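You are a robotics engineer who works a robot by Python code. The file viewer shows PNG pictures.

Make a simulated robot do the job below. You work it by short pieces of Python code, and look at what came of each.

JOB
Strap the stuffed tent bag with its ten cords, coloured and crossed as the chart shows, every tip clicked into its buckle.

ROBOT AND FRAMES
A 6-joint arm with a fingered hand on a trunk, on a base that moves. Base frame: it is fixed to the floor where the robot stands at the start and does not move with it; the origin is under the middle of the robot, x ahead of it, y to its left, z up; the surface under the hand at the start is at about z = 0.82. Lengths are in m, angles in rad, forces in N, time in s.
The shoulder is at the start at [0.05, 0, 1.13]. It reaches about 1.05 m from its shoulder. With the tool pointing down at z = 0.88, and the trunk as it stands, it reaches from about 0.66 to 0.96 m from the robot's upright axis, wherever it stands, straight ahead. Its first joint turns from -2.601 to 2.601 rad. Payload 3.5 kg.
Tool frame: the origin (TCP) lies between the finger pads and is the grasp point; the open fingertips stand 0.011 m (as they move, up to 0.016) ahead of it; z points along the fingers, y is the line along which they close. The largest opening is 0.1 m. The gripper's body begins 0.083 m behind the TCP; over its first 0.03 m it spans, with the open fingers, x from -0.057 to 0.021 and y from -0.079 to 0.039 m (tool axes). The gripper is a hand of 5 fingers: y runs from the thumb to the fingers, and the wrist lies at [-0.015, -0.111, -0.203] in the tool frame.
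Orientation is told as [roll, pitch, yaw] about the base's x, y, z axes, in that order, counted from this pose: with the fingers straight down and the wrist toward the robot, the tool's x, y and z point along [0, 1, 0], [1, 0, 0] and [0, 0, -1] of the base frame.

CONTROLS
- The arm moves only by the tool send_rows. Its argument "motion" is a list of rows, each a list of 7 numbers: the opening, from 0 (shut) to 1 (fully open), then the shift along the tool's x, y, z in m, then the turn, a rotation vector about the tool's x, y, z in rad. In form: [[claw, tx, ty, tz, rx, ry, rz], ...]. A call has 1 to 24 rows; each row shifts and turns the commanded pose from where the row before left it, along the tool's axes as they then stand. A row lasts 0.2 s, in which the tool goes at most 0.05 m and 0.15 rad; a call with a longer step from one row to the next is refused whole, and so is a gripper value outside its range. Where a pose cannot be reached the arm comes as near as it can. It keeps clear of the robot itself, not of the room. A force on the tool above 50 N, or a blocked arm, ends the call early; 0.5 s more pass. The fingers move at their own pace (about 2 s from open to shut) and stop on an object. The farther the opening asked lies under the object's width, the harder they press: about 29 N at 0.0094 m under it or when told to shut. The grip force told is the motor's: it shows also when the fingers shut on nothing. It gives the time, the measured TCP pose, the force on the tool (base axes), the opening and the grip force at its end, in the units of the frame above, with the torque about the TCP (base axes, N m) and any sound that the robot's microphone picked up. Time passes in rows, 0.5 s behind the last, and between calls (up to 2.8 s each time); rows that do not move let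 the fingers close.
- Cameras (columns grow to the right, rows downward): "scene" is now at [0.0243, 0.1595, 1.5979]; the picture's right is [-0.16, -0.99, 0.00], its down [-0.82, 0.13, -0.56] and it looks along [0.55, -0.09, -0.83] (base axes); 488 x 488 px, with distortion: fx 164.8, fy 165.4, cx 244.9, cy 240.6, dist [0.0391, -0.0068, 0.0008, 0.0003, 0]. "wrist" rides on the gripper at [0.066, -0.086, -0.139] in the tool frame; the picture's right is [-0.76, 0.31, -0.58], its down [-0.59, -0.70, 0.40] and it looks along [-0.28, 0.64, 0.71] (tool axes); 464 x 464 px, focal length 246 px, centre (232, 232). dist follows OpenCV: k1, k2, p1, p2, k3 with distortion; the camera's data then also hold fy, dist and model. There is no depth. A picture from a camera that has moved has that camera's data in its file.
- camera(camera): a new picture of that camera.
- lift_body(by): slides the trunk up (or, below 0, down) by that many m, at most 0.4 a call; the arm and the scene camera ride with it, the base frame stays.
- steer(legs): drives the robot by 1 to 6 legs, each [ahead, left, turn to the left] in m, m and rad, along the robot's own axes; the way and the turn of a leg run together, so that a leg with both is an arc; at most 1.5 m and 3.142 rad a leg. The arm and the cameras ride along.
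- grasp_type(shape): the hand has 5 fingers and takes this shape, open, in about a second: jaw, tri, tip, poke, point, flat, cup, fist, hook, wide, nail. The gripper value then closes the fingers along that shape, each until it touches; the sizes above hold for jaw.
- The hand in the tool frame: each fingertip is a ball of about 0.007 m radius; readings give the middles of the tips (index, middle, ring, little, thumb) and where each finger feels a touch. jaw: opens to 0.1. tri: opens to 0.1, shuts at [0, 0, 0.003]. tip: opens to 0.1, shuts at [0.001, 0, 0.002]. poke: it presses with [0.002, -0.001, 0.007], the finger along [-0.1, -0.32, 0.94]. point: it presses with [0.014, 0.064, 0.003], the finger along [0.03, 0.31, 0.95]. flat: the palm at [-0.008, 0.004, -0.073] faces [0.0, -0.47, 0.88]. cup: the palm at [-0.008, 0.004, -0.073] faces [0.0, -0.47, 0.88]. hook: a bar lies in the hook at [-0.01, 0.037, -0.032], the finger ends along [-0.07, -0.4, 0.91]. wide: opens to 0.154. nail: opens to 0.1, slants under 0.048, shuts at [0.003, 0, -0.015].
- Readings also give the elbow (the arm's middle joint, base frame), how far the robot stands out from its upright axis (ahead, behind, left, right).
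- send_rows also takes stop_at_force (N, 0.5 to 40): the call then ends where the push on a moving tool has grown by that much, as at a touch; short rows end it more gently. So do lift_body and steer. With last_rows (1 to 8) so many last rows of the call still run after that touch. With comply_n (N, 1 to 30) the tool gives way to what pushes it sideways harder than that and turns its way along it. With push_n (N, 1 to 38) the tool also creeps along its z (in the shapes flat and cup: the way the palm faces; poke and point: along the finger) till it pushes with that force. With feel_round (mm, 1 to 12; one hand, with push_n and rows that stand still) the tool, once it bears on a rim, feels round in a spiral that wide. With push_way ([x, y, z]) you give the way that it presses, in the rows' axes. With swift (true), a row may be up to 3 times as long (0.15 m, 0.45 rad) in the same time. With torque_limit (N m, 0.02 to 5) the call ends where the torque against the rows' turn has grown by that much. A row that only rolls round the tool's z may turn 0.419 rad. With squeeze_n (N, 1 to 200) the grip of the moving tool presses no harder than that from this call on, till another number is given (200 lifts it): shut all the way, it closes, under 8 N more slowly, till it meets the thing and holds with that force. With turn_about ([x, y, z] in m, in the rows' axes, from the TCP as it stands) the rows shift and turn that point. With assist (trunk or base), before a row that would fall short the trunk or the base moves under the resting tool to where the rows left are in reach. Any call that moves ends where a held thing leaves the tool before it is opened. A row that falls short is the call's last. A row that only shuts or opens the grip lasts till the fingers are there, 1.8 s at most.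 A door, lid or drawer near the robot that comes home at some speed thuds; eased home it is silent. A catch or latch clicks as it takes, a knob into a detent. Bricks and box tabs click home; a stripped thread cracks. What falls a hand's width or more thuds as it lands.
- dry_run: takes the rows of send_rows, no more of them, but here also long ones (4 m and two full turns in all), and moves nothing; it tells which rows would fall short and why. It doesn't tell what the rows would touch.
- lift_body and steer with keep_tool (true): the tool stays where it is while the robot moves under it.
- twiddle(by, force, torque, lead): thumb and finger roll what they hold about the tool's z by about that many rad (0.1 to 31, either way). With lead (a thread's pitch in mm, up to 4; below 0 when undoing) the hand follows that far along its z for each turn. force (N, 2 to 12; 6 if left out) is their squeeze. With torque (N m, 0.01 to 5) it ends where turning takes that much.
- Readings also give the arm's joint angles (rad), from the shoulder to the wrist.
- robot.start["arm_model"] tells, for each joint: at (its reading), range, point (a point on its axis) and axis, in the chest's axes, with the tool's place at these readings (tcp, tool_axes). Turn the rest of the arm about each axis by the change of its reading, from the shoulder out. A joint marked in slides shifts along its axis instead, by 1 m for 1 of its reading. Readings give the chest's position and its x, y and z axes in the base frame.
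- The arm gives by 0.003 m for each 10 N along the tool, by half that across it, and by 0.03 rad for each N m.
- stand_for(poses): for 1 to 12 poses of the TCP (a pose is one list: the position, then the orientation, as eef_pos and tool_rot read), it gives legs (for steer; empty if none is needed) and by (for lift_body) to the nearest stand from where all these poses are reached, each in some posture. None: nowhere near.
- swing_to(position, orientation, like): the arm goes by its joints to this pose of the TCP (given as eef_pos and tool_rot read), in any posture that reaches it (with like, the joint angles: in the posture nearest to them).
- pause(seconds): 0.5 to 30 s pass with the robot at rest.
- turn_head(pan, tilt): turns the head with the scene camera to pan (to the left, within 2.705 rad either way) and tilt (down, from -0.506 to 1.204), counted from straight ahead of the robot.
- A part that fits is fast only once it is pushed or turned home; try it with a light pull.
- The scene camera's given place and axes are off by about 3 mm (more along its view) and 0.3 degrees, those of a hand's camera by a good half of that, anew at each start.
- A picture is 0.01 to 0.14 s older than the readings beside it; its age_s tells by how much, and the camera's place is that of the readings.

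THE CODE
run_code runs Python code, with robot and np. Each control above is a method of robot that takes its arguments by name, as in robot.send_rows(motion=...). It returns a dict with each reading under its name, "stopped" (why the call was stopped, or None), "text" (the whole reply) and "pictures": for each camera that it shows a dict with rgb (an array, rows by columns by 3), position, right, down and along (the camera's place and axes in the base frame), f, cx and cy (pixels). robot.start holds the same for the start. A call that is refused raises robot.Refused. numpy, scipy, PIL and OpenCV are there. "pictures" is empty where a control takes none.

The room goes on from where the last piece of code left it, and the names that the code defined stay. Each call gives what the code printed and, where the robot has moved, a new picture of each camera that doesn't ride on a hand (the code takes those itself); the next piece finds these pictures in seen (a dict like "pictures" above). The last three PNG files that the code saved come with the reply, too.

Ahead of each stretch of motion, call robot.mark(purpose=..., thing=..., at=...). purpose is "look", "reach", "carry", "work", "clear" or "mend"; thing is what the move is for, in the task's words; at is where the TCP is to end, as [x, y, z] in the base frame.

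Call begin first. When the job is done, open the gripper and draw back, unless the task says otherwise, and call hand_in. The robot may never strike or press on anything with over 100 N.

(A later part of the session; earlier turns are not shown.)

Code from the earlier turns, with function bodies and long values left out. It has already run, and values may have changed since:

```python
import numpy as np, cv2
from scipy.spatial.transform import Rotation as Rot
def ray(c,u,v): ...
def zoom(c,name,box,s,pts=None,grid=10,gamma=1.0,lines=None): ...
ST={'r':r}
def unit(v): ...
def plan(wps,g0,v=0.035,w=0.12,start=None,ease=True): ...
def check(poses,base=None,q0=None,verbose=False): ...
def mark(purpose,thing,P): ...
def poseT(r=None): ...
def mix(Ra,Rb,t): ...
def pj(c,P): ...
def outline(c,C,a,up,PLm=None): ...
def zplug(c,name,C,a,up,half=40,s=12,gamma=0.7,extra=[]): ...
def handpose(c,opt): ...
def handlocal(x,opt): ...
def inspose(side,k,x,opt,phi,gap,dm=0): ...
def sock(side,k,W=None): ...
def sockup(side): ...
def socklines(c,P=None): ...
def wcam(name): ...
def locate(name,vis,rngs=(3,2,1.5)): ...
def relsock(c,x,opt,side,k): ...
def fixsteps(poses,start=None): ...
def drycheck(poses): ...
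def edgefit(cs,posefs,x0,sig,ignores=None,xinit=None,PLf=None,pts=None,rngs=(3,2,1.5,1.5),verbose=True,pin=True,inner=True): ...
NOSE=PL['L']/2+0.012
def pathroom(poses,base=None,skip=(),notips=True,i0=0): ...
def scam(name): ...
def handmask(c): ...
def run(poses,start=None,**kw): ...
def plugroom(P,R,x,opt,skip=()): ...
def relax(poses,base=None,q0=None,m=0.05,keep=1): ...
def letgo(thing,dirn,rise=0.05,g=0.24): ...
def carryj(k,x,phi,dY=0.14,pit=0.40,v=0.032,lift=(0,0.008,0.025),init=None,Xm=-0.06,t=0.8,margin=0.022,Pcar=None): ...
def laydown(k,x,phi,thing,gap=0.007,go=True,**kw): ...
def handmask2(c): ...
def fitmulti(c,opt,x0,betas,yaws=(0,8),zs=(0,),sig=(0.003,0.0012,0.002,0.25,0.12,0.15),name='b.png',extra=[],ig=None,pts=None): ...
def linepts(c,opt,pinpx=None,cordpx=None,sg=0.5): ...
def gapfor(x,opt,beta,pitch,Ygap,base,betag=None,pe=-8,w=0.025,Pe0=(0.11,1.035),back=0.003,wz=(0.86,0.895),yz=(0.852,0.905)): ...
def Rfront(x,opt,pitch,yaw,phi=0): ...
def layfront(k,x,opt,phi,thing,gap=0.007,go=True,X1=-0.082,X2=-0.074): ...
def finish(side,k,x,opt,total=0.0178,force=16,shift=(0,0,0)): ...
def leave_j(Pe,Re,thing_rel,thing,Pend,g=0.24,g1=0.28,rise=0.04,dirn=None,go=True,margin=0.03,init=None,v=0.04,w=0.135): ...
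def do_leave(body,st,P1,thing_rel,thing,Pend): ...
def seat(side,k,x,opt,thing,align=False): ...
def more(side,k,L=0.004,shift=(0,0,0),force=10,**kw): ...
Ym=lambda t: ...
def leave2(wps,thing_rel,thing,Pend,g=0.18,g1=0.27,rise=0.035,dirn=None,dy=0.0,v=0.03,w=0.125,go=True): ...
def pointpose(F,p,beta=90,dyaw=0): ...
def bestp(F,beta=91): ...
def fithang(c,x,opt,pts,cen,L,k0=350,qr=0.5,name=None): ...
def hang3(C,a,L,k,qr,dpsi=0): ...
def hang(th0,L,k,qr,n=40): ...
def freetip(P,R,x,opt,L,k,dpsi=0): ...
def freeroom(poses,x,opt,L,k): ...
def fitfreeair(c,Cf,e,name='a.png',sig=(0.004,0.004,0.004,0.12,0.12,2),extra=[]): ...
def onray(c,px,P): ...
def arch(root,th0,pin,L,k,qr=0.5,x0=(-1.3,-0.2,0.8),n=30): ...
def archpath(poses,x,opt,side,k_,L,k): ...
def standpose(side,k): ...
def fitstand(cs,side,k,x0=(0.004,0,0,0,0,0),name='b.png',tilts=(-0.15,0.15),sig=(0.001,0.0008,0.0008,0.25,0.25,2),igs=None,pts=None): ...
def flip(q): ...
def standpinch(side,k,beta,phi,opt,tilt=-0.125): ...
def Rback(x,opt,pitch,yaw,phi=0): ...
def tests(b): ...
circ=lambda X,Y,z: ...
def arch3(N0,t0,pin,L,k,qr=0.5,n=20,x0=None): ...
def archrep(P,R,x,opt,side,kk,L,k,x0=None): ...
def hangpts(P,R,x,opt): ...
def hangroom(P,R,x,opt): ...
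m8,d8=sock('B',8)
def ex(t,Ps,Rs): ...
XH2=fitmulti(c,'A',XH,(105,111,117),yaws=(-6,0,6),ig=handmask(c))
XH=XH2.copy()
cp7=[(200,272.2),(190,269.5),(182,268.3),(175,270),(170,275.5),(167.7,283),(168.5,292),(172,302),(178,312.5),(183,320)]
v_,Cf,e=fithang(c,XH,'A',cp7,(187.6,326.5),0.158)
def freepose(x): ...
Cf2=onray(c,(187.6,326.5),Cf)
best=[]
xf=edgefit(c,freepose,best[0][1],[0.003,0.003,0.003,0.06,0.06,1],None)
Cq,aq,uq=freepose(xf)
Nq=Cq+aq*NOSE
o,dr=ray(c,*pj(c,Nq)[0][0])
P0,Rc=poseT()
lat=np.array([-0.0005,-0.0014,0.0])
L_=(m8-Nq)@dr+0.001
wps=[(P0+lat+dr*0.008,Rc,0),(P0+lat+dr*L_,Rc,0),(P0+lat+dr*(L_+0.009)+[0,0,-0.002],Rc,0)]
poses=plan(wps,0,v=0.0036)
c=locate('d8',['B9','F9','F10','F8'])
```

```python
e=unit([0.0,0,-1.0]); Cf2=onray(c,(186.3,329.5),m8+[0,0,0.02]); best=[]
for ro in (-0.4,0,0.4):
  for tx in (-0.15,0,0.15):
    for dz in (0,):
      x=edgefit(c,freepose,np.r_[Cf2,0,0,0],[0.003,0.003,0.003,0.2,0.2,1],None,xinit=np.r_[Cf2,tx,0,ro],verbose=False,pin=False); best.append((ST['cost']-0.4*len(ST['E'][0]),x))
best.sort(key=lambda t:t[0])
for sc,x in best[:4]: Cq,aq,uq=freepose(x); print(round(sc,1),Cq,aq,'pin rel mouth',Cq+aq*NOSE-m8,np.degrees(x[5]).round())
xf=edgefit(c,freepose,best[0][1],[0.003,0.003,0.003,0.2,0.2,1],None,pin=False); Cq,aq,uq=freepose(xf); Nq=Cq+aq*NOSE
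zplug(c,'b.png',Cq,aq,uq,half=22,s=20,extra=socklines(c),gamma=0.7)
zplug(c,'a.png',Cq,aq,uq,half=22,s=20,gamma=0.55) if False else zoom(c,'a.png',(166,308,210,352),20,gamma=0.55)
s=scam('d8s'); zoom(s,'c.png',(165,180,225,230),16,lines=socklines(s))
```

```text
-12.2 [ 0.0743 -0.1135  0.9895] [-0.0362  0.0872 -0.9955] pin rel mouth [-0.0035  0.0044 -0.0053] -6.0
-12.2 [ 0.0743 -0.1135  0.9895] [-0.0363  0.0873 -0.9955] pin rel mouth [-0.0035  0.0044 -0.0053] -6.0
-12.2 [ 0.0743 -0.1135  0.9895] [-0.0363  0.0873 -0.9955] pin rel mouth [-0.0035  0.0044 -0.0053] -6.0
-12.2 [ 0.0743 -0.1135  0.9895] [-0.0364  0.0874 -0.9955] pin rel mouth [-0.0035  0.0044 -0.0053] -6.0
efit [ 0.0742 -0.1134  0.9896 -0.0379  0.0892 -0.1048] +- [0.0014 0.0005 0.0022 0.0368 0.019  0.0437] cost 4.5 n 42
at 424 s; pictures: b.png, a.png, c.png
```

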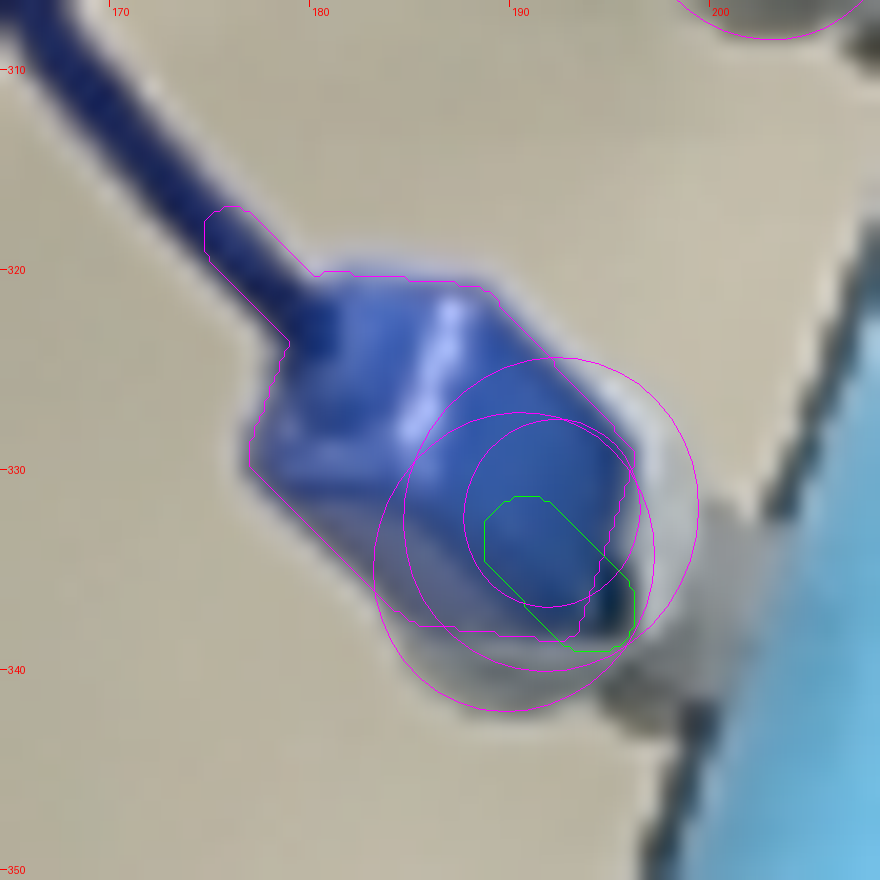

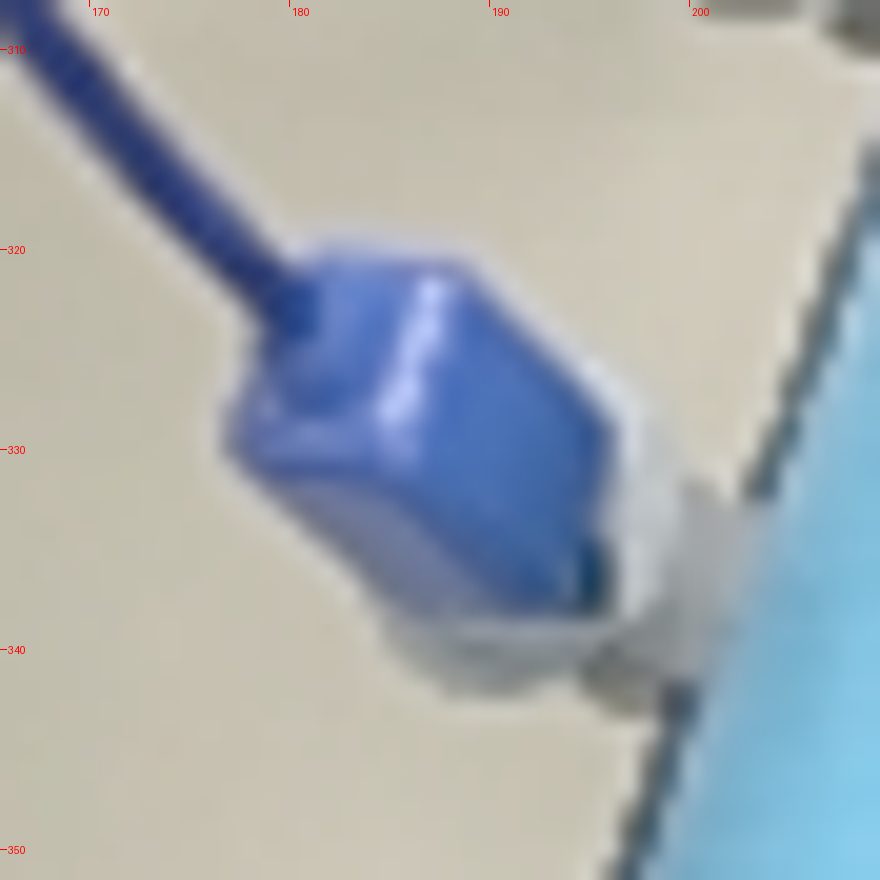

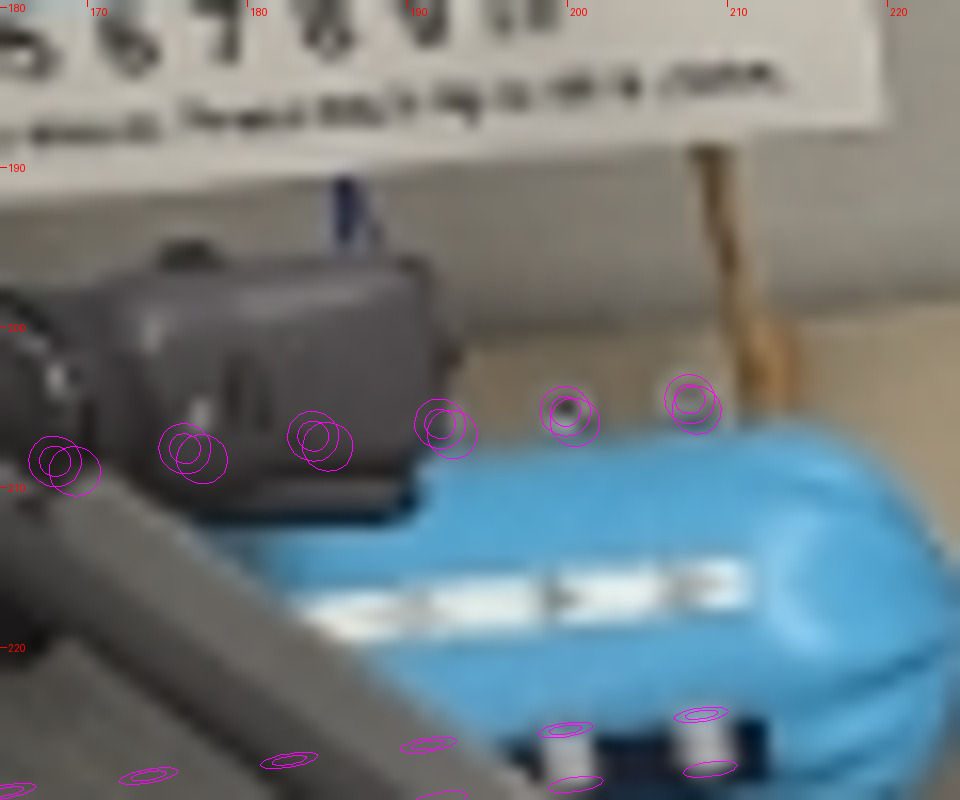

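```python
P0,Rc=poseT(); n8=sockup('B'); Pn=P0-dr*0.014+[0,0,0.002]+n8*0.002+[0,-0.0025,0]
poses=plan([(Pn,Rc,0)],0,v=0.0035); mark('mend','blue cord, free tip onto a funnel',Pn); r=run(poses)
```

```text
>> touch: [[0.001, 0.0093, 0.0035], -, -, -, [0.0009, -0.0053, 0.0027]]
t 425.6 P [-0.0229 -0.1263  1.1272] z [ 0.81  0.09 -0.58] y [ 0.03 -0.99 -0.11] F(T) [-0.1 -0.4  0.3] w 0.0164 gf 9.4 q [-0.76, 1.63, 0.0, 0.16, 2.14, 1.49, -0.43]
at 426 s; pictures: scene
```

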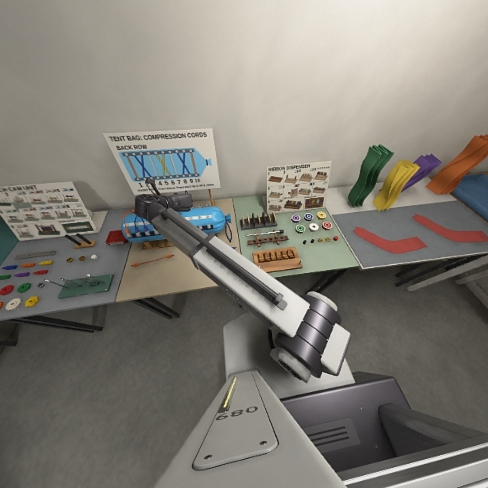

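```python
def fitfreehang(c,px,near,tilts=(-0.1,0.05,0.2),name='b.png',rolls=(-0.4,0,0.4)):
    global e
    e=unit([0.0,0,-1.0]); Cf2=onray(c,px,near); best=[]
    for ro in rolls:
      for tx in tilts:
          x=edgefit(c,freepose,np.r_[Cf2,0,0,0],[0.003,0.003,0.003,0.2,0.2,1],None,xinit=np.r_[Cf2,tx,0,ro],verbose=False,pin=False); best.append((ST['cost']-0.4*len(ST['E'][0]),x))
    best.sort(key=lambda t:t[0])
    for sc,x in best[:3]: Cq,aq,uq=freepose(x); print(round(sc,1),Cq,aq,'pin px',pj(c,Cq+aq*NOSE)[0][0].round(1),np.degrees(x[5]).round())
    Cq,aq,uq=freepose(best[0][1]); zplug(c,name,Cq,aq,uq,half=22,s=20,extra=socklines(c),gamma=0.7); return Cq,aq,uq
c=wcam('d9'); c=locate('d9',['B9','F9','F10','F8'])
Cq,aq,uq=fitfreehang(c,(187.6,326.5),m8+[-0.002,0,0.028]); print('mouth px',pj(c,m8)[0],'pin rel',Cq+aq*NOSE-m8); zoom(c,'a.png',(166,308,210,352),20,gamma=0.55)
```

```text
d9 camTCP [-0.0222 -0.127   1.1262] minus reading [ 0.0006 -0.0007 -0.001 ] [-0.0008 -0.0015 -0.0011]
locate [ 0.0001  0.0007  0.0001  0.0009 -0.0001  0.0011] n 129 med 0.32
-8.9 [ 0.0707 -0.1187  0.9968] [ 0.1908  0.1055 -0.9759] pin px [194.4 335.3] 1.0
-8.9 [ 0.0711 -0.1189  0.9962] [ 0.1817  0.0922 -0.979 ] pin px [194.7 335. ] -3.0
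-8.9 [ 0.0711 -0.1189  0.9962] [ 0.1815  0.0921 -0.9791] pin px [194.7 335. ] -3.0
mouth px [[193.9511 335.9441]] pin rel [-0.0017 -0.0004  0.0024]
at 426 s; pictures: b.png, a.png
```

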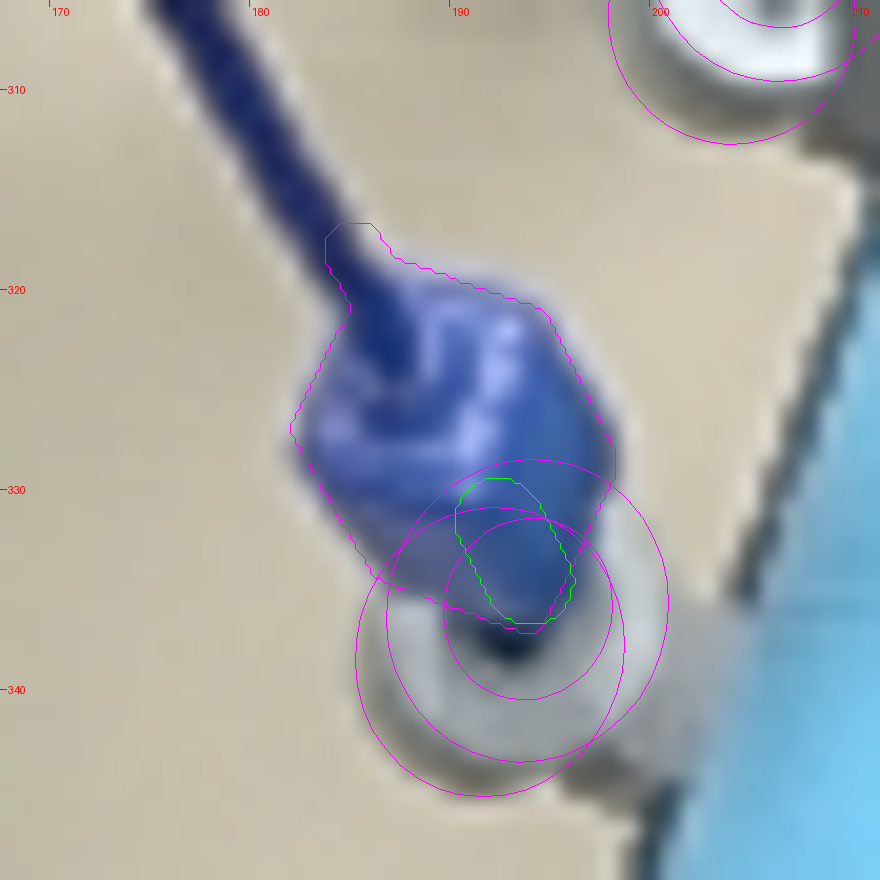

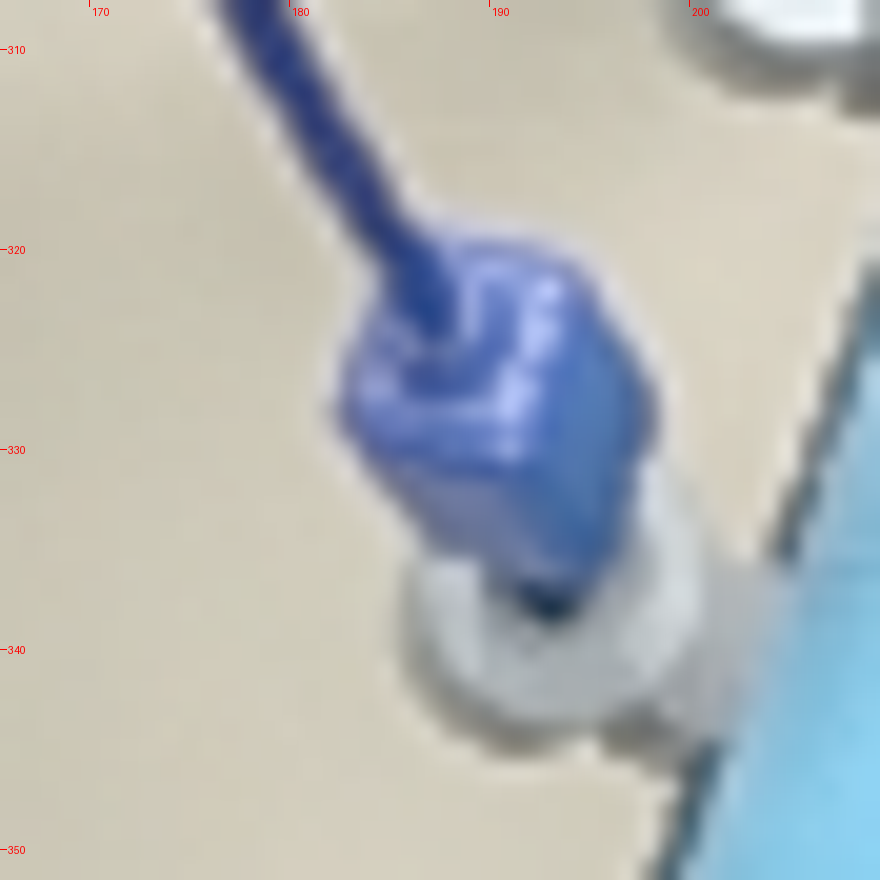

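```python
c=wcam('d10'); c=locate('d10',['B9','F9','F10','F8'])
Cq,aq,uq=fitfreehang(c,(190,328),m8+[-0.005,0,0.026],name='a.png'); Nq=Cq+aq*NOSE; pp=pj(c,Nq)[0][0]; mp=pj(c,m8)[0][0]; print(pp,mp)
if np.linalg.norm(pp-mp)<2.0:
    P0,Rc=ST['cmd']; dv=unit(dr+[0,0.1,-0.15]); poses=[(P0+dv*0.0018*(i+1),Rc,0) for i in range(7)]
    mark('carry','blue cord, free tip onto a funnel',poses[-1][0]); r=run(poses,start=(P0,Rc))
```

```text
d10 camTCP [-0.0222 -0.127   1.1262] minus reading [ 0.0006 -0.0007 -0.001 ] [-0.0008 -0.0015 -0.0011]
locate [ 0.0001  0.0007  0.0001  0.0009 -0.0001  0.0011] n 130 med 0.34
-10.3 [ 0.0712 -0.1189  0.996 ] [ 0.1805  0.0883 -0.9796] pin px [194.7 335. ] -3.0
-10.2 [ 0.0712 -0.1189  0.996 ] [ 0.1687  0.1013 -0.9804] pin px [194.8 335.3] -4.0
-10.1 [ 0.0712 -0.119   0.9959] [ 0.1691  0.0973 -0.9808] pin px [194.8 335.2] -4.0
[194.7047 334.9507] [193.9504 335.9186]
  >> touch: [[0.0002, 0.0094, 0.0026], -, -, -, [0.0011, -0.0051, 0.0028]]
t 427.8 P [-0.0164 -0.1263  1.1151] z [ 0.81  0.09 -0.58] y [ 0.03 -0.99 -0.11] F(T) [-0.6  0.3 -0.3] w 0.0165 gf 9.3 q [-0.75, 1.61, 0.0, 0.17, 2.14, 1.48, -0.42]
at 428 s; pictures: scene, a.png
```

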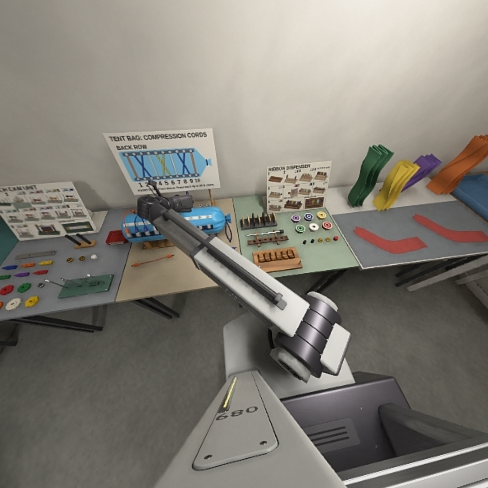

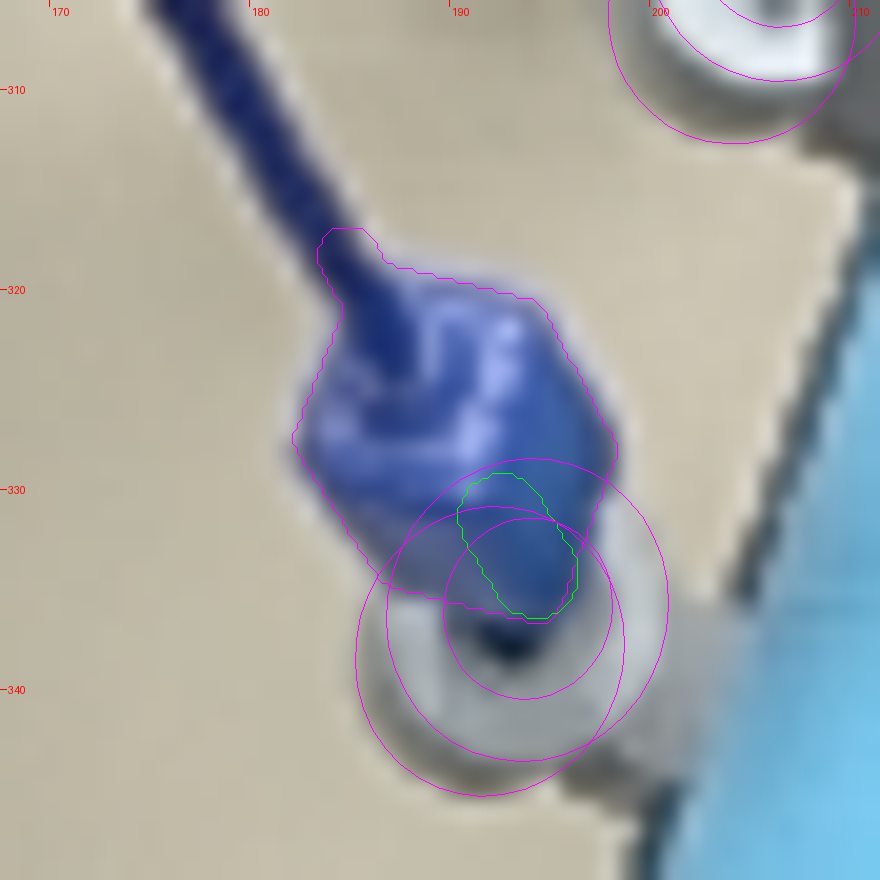

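```python
c=wcam('d11'); c=locate('d11',['B9','F9','F10','F8'])
Cq,aq,uq=fitfreehang(c,(188,330),m8+[-0.003,0,0.02]); print('mouth px',pj(c,m8)[0],'pin rel',Cq+aq*NOSE-m8); zoom(c,'a.png',(166,308,210,352),20,gamma=0.55)
```

```text
d11 camTCP [-0.0182 -0.1261  1.113 ] minus reading [-0.0017  0.0002 -0.0021] [-0.0004 -0.0003  0.0002]
locate [ 0.0009 -0.0006  0.0006 -0.0009 -0.0012  0.0008] n 116 med 0.28
-9.2 [ 0.0739 -0.1175  0.9899] [ 0.1977  0.1008 -0.9751] pin px [193.  335.6] -16.0
-9.2 [ 0.0739 -0.1175  0.9899] [ 0.1976  0.1008 -0.9751] pin px [193.  335.6] -16.0
-9.2 [ 0.0739 -0.1175  0.9899] [ 0.1977  0.1009 -0.9751] pin px [193.  335.6] -16.0
mouth px [[192.7901 334.1586]] pin rel [ 0.0016  0.0007 -0.0044]
at 428 s; pictures: b.png, a.png
```

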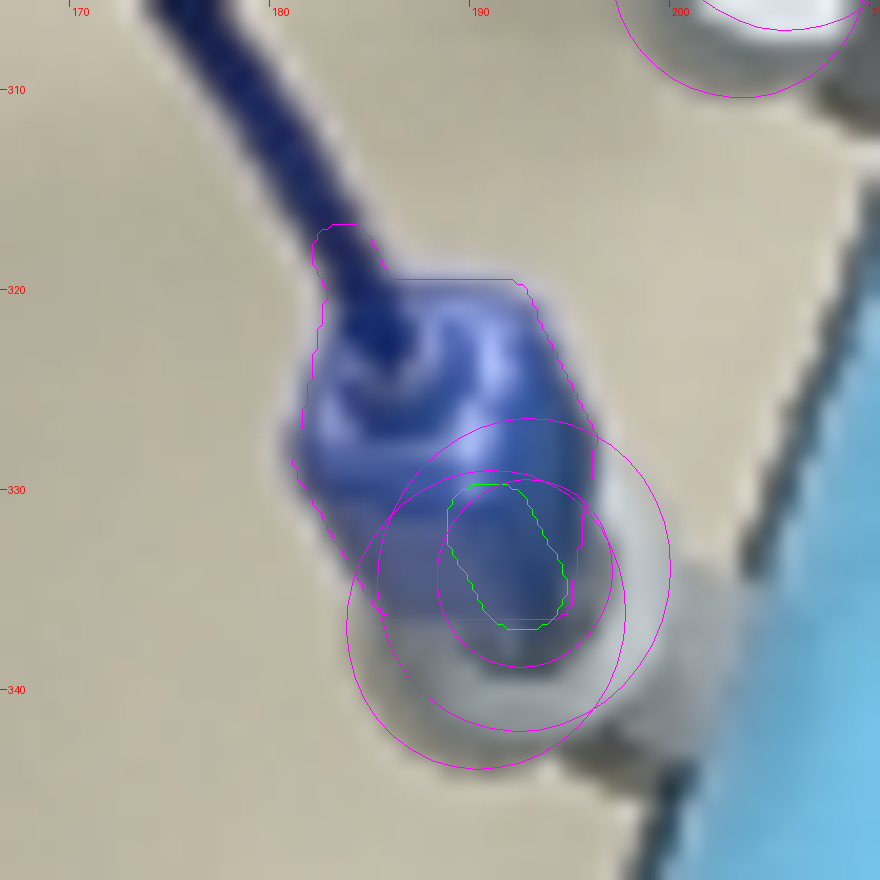

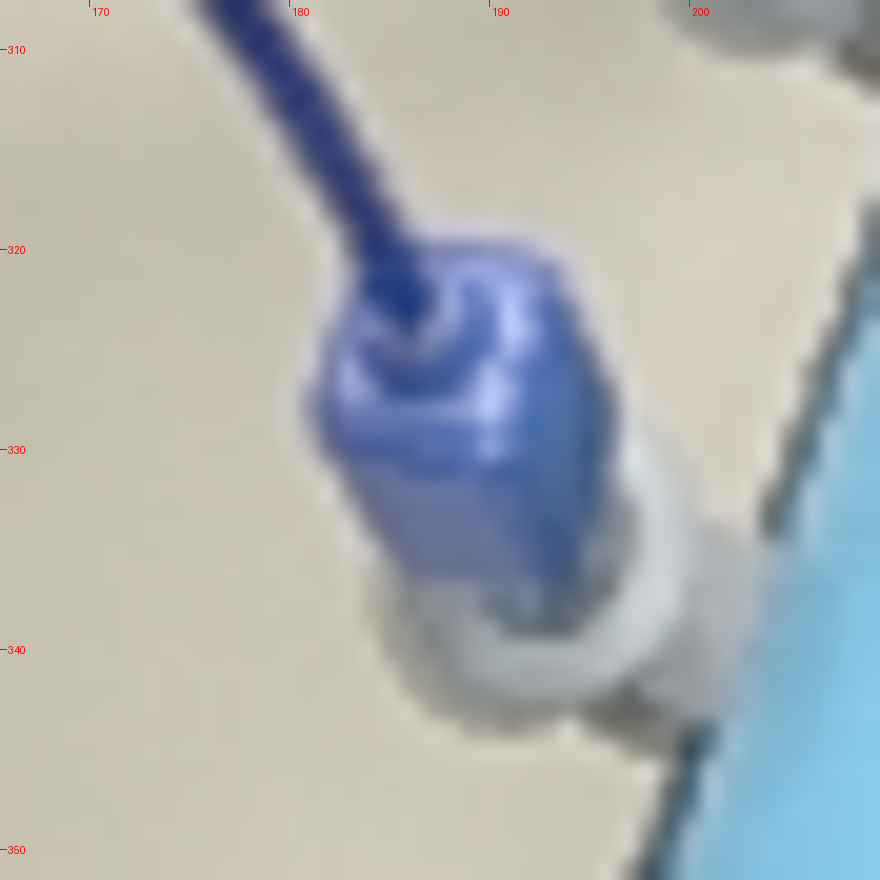

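```python
P0,Rc=poseT(); mF,dF=sock('F',8); Pi,Ri=inspose('F',8,XH,'A',-5,0.006); print(Pi)
wps=[(np.array([-0.043,-0.120,1.07]),mix(Rc,Ri,0.45),0),(Pi-dF*0.016+[-0.002,0,0.002],Ri,0),(Pi,Ri,0)]
poses=fixsteps(relax(plan(wps,0,v=0.011))); pathroom(poses,notips=False); print([plugroom(P,R,XH,'A') for P,R,g in poses[-5:]]); archpath(poses[::2],XH,'A','B',8,0.158,350); drycheck(poses)
```

```text
[-0.0642 -0.1149  0.9994]
room [((0.004, 'curl', 'F8'), 12), ((0.005, 'curl', 'F8'), 11), ((0.006, 'curl', 'F8'), 10)]
[(0.029, 'bag'), (0.0212, 'bag'), (0.0151, 'bag'), (0.0108, 'F8'), (0.006, 'F8')]
[-0.021 -0.126  1.109] plug 84 force 0.33 at 71 top 1.118 0.0
[-0.033 -0.123  1.091] plug 85 force 0.92 at 73 top 1.104 0.0
[-0.042 -0.12   1.073] plug 84 force 1.26 at 70 top 1.091 0.0
[-0.048 -0.118  1.053] plug 84 force 1.48 at 67 top 1.079 0.0
[-0.052 -0.116  1.032] plug 82 force 1.63 at 64 top 1.069 0.0
[-0.058 -0.115  1.011] plug 76 force 1.70 at 59 top 1.059 0.0
[-0.064 -0.115  0.999] plug 71 force 1.74 at 55 top 1.052 0.0
rows 13 bad [] slide 0.14 0.162 J6 1.39 1.47 J5 1.75 2.12 J7 -0.39 0.19
every row is in reach
at 428 s; pictures: scene
```

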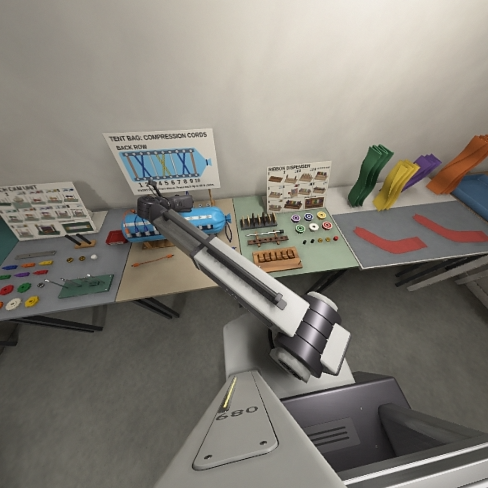

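```python
Pi,Ri=inspose('F',8,XH,'A',-5,0.005)
Rv=Rot.from_euler('y',-np.radians(3)).as_matrix(); C_,a_,_=handlocal(XH,'A'); nl=C_+a_*NOSE; Ni=Pi+Ri@nl; Ri2=Rv@Ri; Pi2=Ni-Ri2@nl; print(Ri2@a_,dF)
wps=[(np.array([-0.053,-0.120,1.068]),mix(Rc,Ri2,0.45),0),(Pi2-dF*0.014+[-0.005,0,0.003],Ri2,0),(Pi2,Ri2,0)]
poses=fixsteps(relax(plan(wps,0,v=0.010))); cl=pathroom(poses,notips=False); print([plugroom(P,R,XH,'A') for P,R,g in poses[-5:]]); archpath(poses[::2],XH,'A','B',8,0.158,350)
if drycheck(poses) and cl>0.004: mark('carry','blue cord, front tip to buckle 8',Pi2); r=run(poses)
```

```text
[-0.524  -0.0006 -0.8517] [-0.5678 -0.0006 -0.8231]
room [((0.003, 'curl', 'F8'), 13), ((0.005, 'curl', 'F8'), 12), ((0.008, 'curl', 'F8'), 11)]
[(0.0325, 'bag'), (0.0245, 'bag'), (0.0166, 'F8'), (0.0092, 'F8'), (0.005, 'F8')]
[-0.022 -0.126  1.11 ] plug 83 force 0.23 at 72 top 1.118 0.0
[-0.037 -0.124  1.095] plug 79 force 0.65 at 75 top 1.107 0.0
[-0.048 -0.121  1.079] plug 77 force 0.98 at 72 top 1.095 0.0
[-0.055 -0.119  1.061] plug 76 force 1.24 at 68 top 1.084 0.0
[-0.059 -0.117  1.042] plug 76 force 1.43 at 64 top 1.073 0.0
[-0.062 -0.115  1.021] plug 73 force 1.54 at 60 top 1.063 0.0
[-0.065 -0.115  1.004] plug 69 force 1.63 at 56 top 1.053 0.0
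rows 14 bad [] slide 0.134 0.162 J6 1.4 1.47 J5 1.71 2.12 J7 -0.39 0.24
every row is in reach
at 428 s; pictures: scene
```

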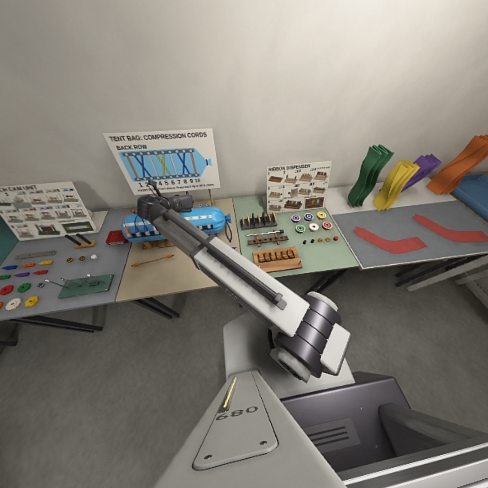

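```python
c=wcam('d12'); c=locate('d12',['B9','B10','F10']); zoom(c,'a.png',(0,0,464,464),2,lines=socklines(c))
XH4=fitmulti(c,'A',XH,(106,112,118),yaws=(-4,2,8),ig=handmask(c),extra=socklines(c)); print(XH4[:3],np.degrees(XH4[3:])); relsock(c,XH4,'A','F',8); relsock(c,XH,'A','F',8)
```

```text
d12 camTCP [-0.0182 -0.1261  1.113 ] minus reading [-0.0017  0.0002 -0.0021] [-0.0004 -0.0003  0.0002]
locate [ 0.0007 -0.      0.0005 -0.0002 -0.0012  0.0002] n 68 med 0.4
   -6.9 [-0.0027  0.0008  0.0033] [112.7   5.8  -4.2] nose [-0.0243  0.0032 -0.0056]
   -6.7 [-0.0027  0.0008  0.0033] [112.7   5.7  -3.7] nose [-0.0242  0.0031 -0.0056]
   -6.7 [-0.0027  0.0008  0.0033] [112.7   5.7  -3.7] nose [-0.0242  0.0031 -0.0056]
   -6.4 [-0.0028  0.0009  0.0035] [114.    5.   -3.2] nose [-0.0242  0.003  -0.0059]
efit [-0.0027  0.0008  0.0033  1.9675  0.0996 -0.0639] +- [0.0005 0.0007 0.001  0.1066 0.0634 0.0417] cost 6.9 n 34
[-0.0027  0.0008  0.0033] [112.7299   5.7085  -3.6615]
nose: depth -0.1274 radial 0.0368 lateral(Y) -0.0120; axis err radial 22.5 lateral -3.8 deg
nose: depth -0.1268 radial 0.0365 lateral(Y) -0.0112; axis err radial 22.7 lateral 0.2 deg
at 428 s; pictures: a.png, b.png
```

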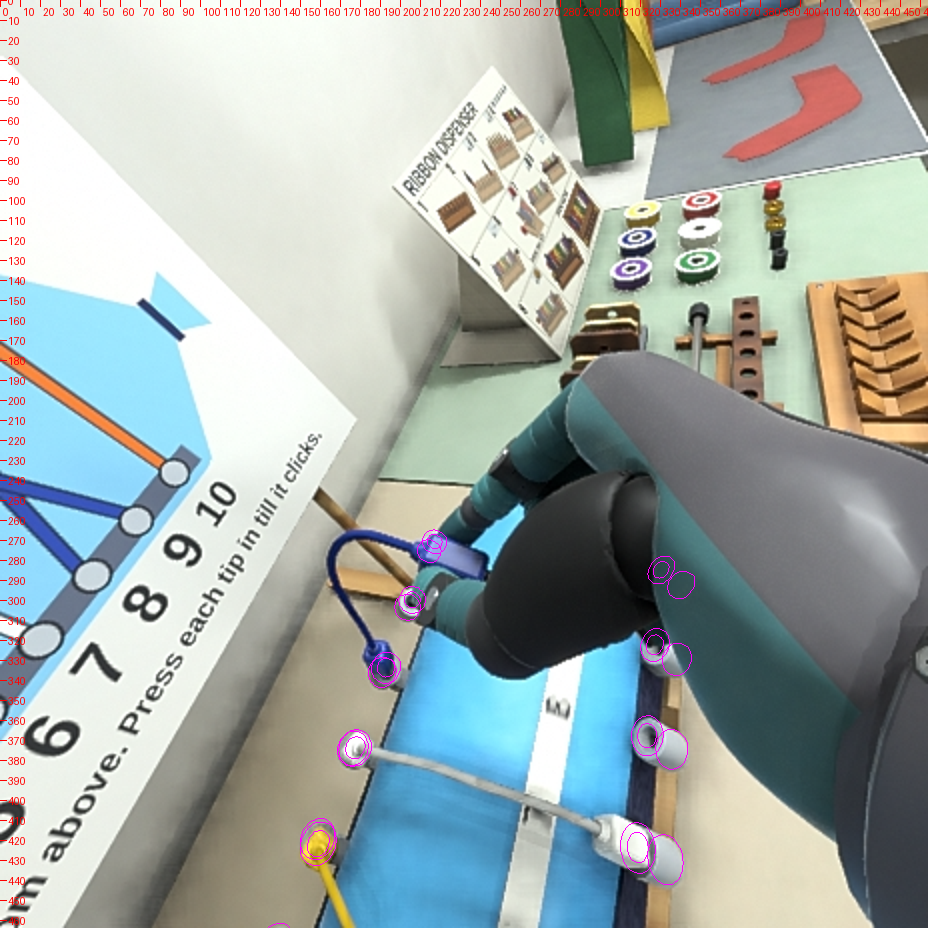

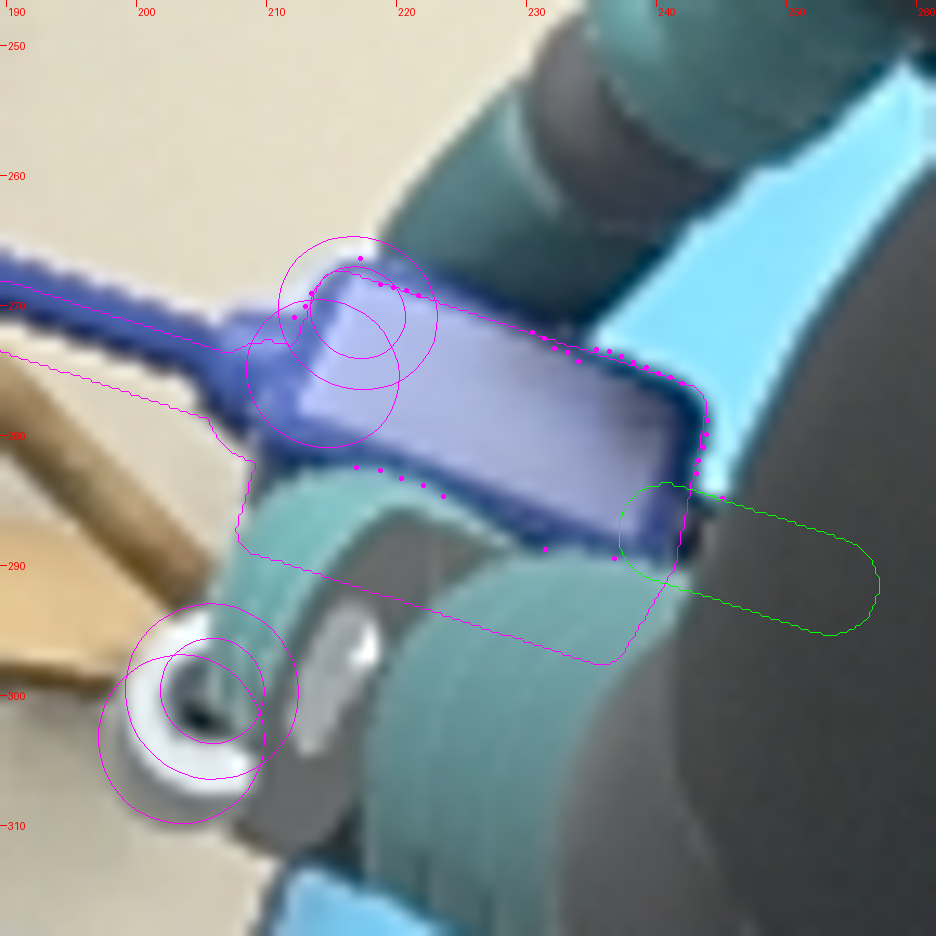

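```python
XH5=edgefit(c,handpose(c,'A'),XH,(0.002,0.0008,0.001,0.06,0.05,0.05),handmask(c),inner=False,pin=False); print(XH5[:3],np.degrees(XH5[3:]))
zoom(c,'b.png',(190,245,262,317),13,pts=ST['E'][0],lines=outline(c,*handpose(c,'A')(XH5)),gamma=0.7)
XH=(XH+XH5)/2
P0,Rc=poseT(); Pi,Ri=inspose('F',8,XH,'A',-5,0.005)
Rv=Rot.from_euler('y',np.radians(2)).as_matrix(); C_,a_,_=handlocal(XH,'A'); nl=C_+a_*NOSE; Ni=Pi+Ri@nl; Ri2=Rv@Ri; Pi2=Ni-Ri2@nl; print(Ri2@a_,dF)
wps=[(np.array([-0.052,-0.120,1.068]),mix(Rc,Ri2,0.45),0),(Pi2-dF*0.014+[-0.004,0,0.003],Ri2,0),(Pi2,Ri2,0)]
poses=fixsteps(relax(plan(wps,0,v=0.010))); cl=pathroom(poses,notips=False); print([plugroom(P,R,XH,'A') for P,R,g in poses[-5:]])
if drycheck(poses) and cl>0.0035: mark('carry','blue cord, front tip to buckle 8',Pi2); r=run(poses)
```

```text
efit [-0.0028  0.0012  0.0037  2.0069  0.0725  0.0304] +- [0.0004 0.0005 0.0007 0.0488 0.0305 0.0494] cost 6.3 n 25
[-0.0028  0.0012  0.0037] [114.9862   4.1549   1.7411]
[-0.5962 -0.0006 -0.8028] [-0.5678 -0.0006 -0.8231]
room [((0.004, 'curl', 'F8'), 13), ((0.006, 'curl', 'F8'), 12), ((0.008, 'curl', 'F8'), 11)]
[(0.0315, 'bag'), (0.0234, 'bag'), (0.0164, 'bag'), (0.0093, 'F8'), (0.005, 'F8')]
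rows 14 bad [] slide 0.136 0.162 J6 1.4 1.48 J5 1.78 2.12 J7 -0.39 0.19
every row is in reach
  >> touch: [[0.0011, 0.008, 0.0036], -, -, -, [0.0011, -0.0052, 0.003]]
t 431.1 P [-0.065  -0.1146  0.9992] z [ 0.97  0.08 -0.22] y [ 0.06 -0.99 -0.11] F(T) [-1.3  0.7  0.7] w 0.0129 gf 8.7 q [-0.86, 1.3, 0.0, 0.14, 1.78, 1.39, 0.18]
at 431 s; pictures: scene, b.png
```

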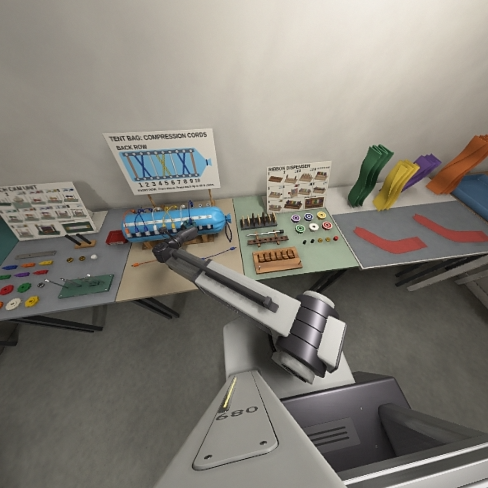

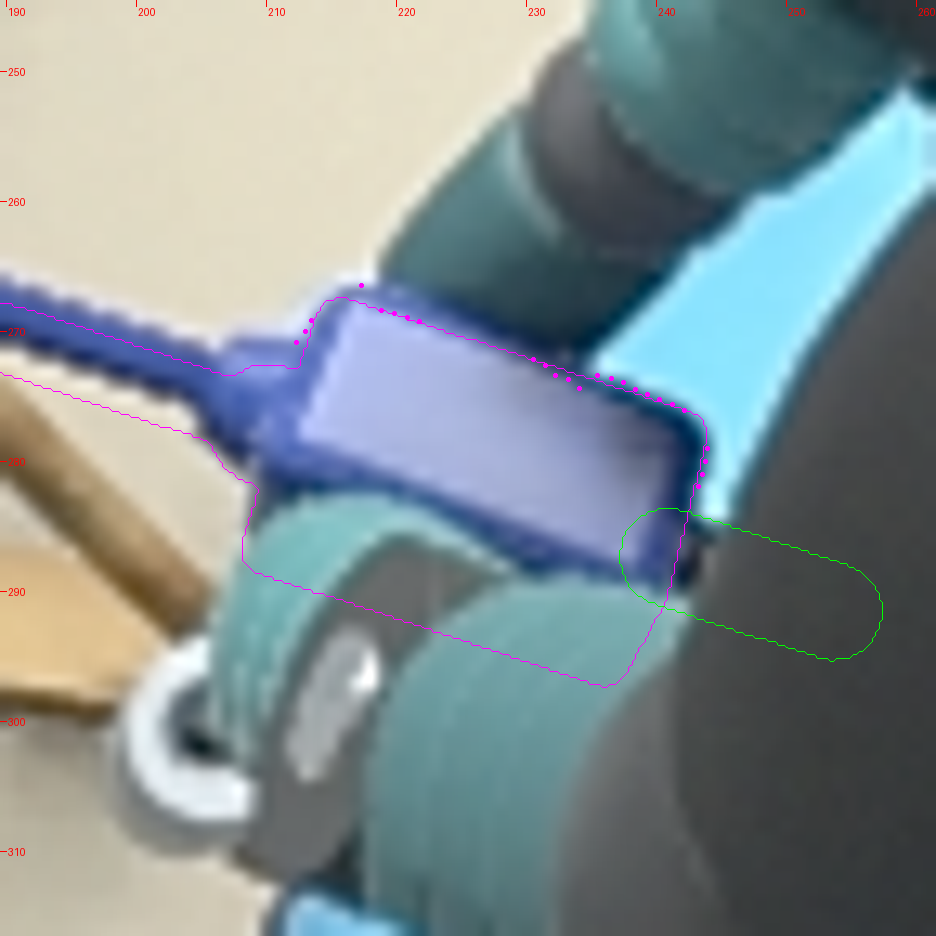

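```python
c=wcam('d13'); c=locate('d13',['B9','B10','F10']); zoom(c,'a.png',(0,0,464,464),2,lines=socklines(c))
XH5=edgefit(c,handpose(c,'A'),XH2,(0.002,0.0008,0.001,0.08,0.05,0.05),handmask(c),inner=False,pin=False); print(XH5[:3],np.degrees(XH5[3:]))
zoom(c,'b.png',(180,245,262,317),12,pts=ST['E'][0],lines=outline(c,*handpose(c,'A')(XH5)),gamma=0.7); relsock(c,XH5,'A','F',8); relsock(c,XH2,'A','F',8)
```

```text
d13 camTCP [-0.0647 -0.1146  0.9984] minus reading [ 0.0003 -0.     -0.0008] [ 0.0008 -0.0009 -0.0027]
locate [-0.0001 -0.0002  0.0007 -0.0005 -0.001  -0.0005] n 94 med 0.46
efit [-0.0023  0.0019  0.0035  1.9542  0.0324  0.0182] +- [0.0004 0.0005 0.0007 0.0479 0.0304 0.0494] cost 2.7 n 30
[-0.0023  0.0019  0.0035] [111.966    1.8554   1.0422]
nose: depth -0.0063 radial 0.0010 lateral(Y) 0.0001; axis err radial 0.5 lateral 1.3 deg
nose: depth -0.0056 radial 0.0007 lateral(Y) 0.0005; axis err radial 0.8 lateral 1.3 deg
at 431 s; pictures: a.png, b.png
```

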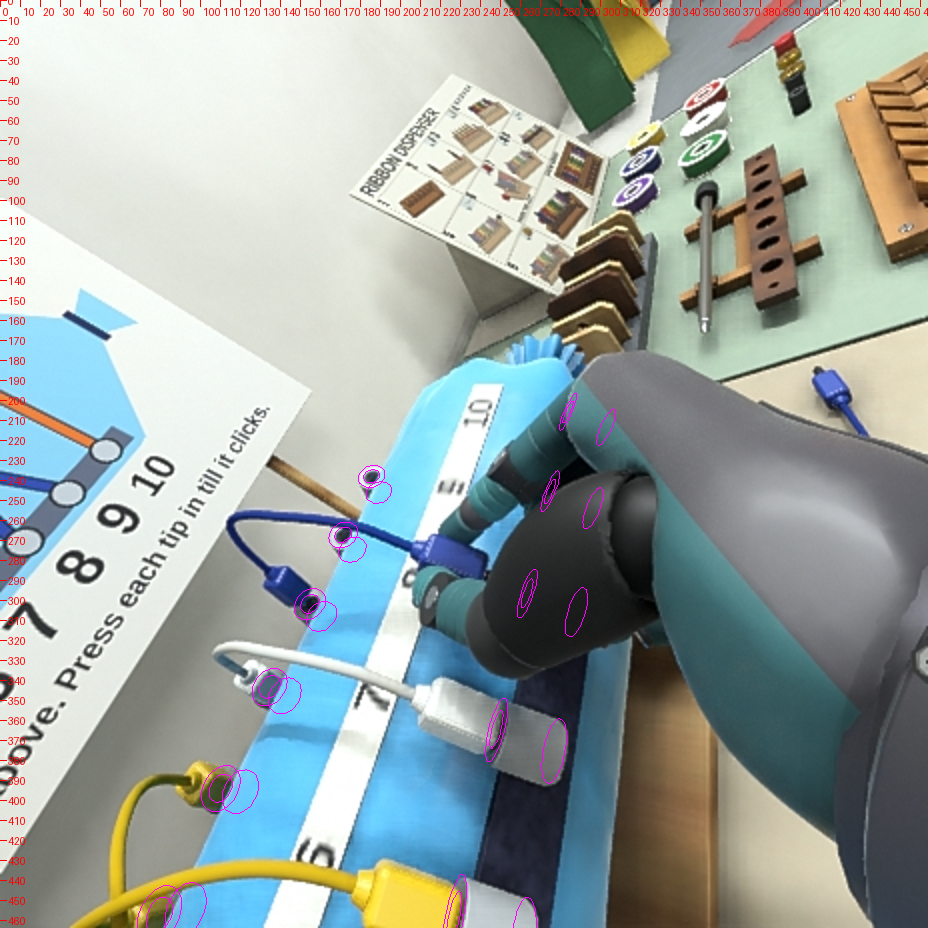

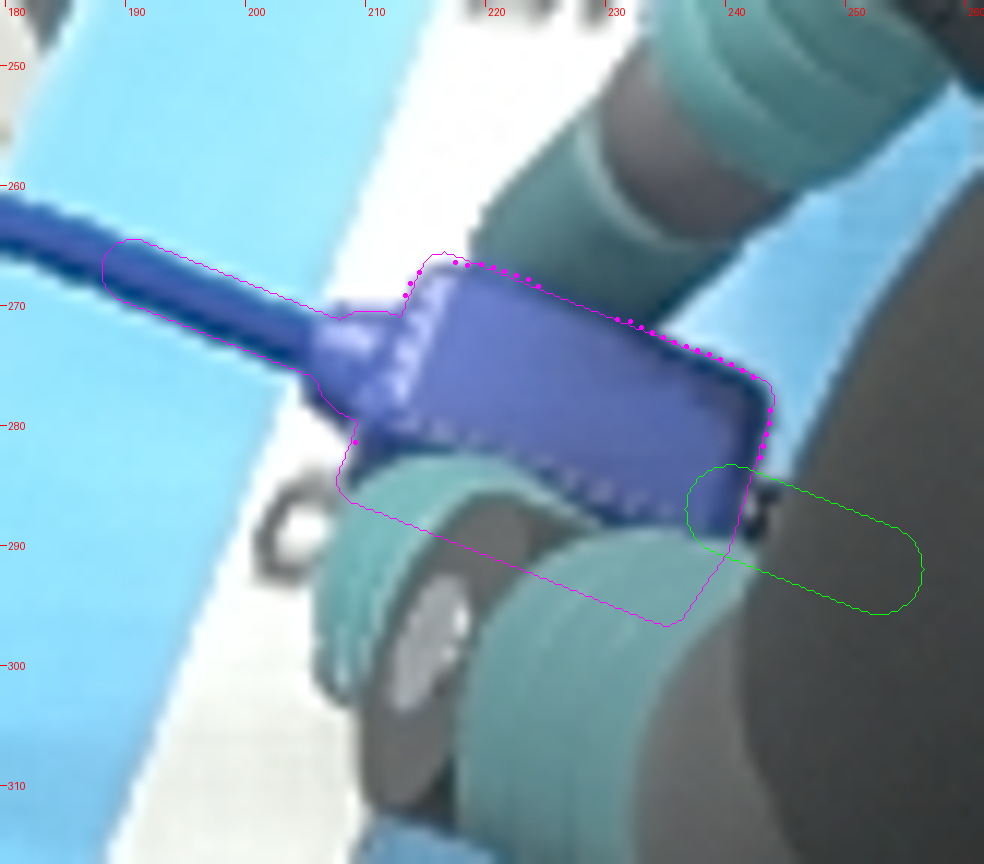

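```python
XH=XH5.copy(); r=seat('F',8,XH,'A','blue cord, front tip into buckle 8'); print(r['fingertips'])
```

```text
rows 5 bad [] slide 0.144 0.145 J6 1.4 1.41 J5 1.78 1.78 J7 0.19 0.21
  >> touch: [[0.0004, 0.0092, 0.0038], -, -, -, [0.0008, -0.0046, 0.003]]
  >> stopped in row 5: the force on the tool changed by as much as was asked; the commanded pose now lies on the row's line, as far along as the tool got
t 432.9 P [-0.069  -0.1154  0.9903] z [ 0.97  0.08 -0.23] y [ 0.06 -0.99 -0.11] F(T) [-0.5 -0.5 -0.1] w 0.0092 gf 15.5 q [-0.86, 1.29, 0.0, 0.14, 1.78, 1.4, 0.2]
depth 0.0036
NOT IN
[[0.0006, 0.0134, 0.0027], [-0.0081, -0.0149, -0.0489], [-0.023, -0.0208, -0.0548], [-0.0314, -0.0168, -0.063], [-0.0005, -0.0101, 0.0031]]
at 433 s; pictures: scene
```

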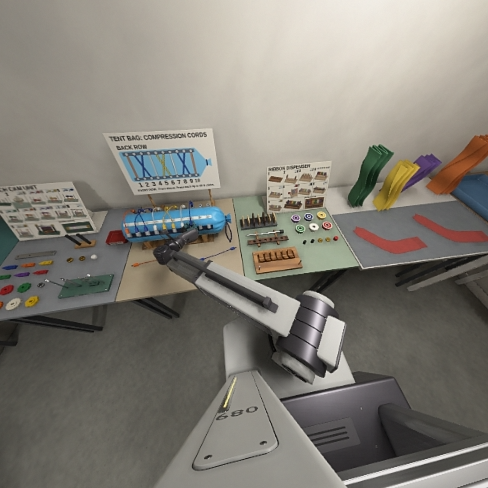

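```python
c=wcam('d14'); c=locate('d14',['B9','B10','F10'])
XH5=edgefit(c,handpose(c,'A'),XH,(0.002,0.0008,0.001,0.08,0.05,0.05),handmask(c),inner=False,pin=False); print(XH5[:3],np.degrees(XH5[3:]))
zoom(c,'b.png',(180,245,262,317),12,pts=ST['E'][0],lines=outline(c,*handpose(c,'A')(XH5))+socklines(c),gamma=0.7); relsock(c,XH5,'A','F',8)
```

```text
d14 camTCP [-0.0707 -0.1147  0.9884] minus reading [-0.0016  0.0007 -0.0019] [ 0.0017 -0.0015 -0.0012]
locate [ 0.0002 -0.0003  0.0008 -0.0007 -0.001  -0.0003] n 69 med 0.24
efit [-0.0021  0.0016  0.0038  1.9493  0.0163  0.0338] +- [0.0004 0.0005 0.0007 0.0512 0.032  0.0488] cost 5.2 n 30
[-0.0021  0.0016  0.0038] [111.6853   0.9333   1.9354]
nose: depth 0.0048 radial -0.0001 lateral(Y) 0.0007; axis err radial 0.3 lateral 2.3 deg
at 433 s; pictures: b.png
```

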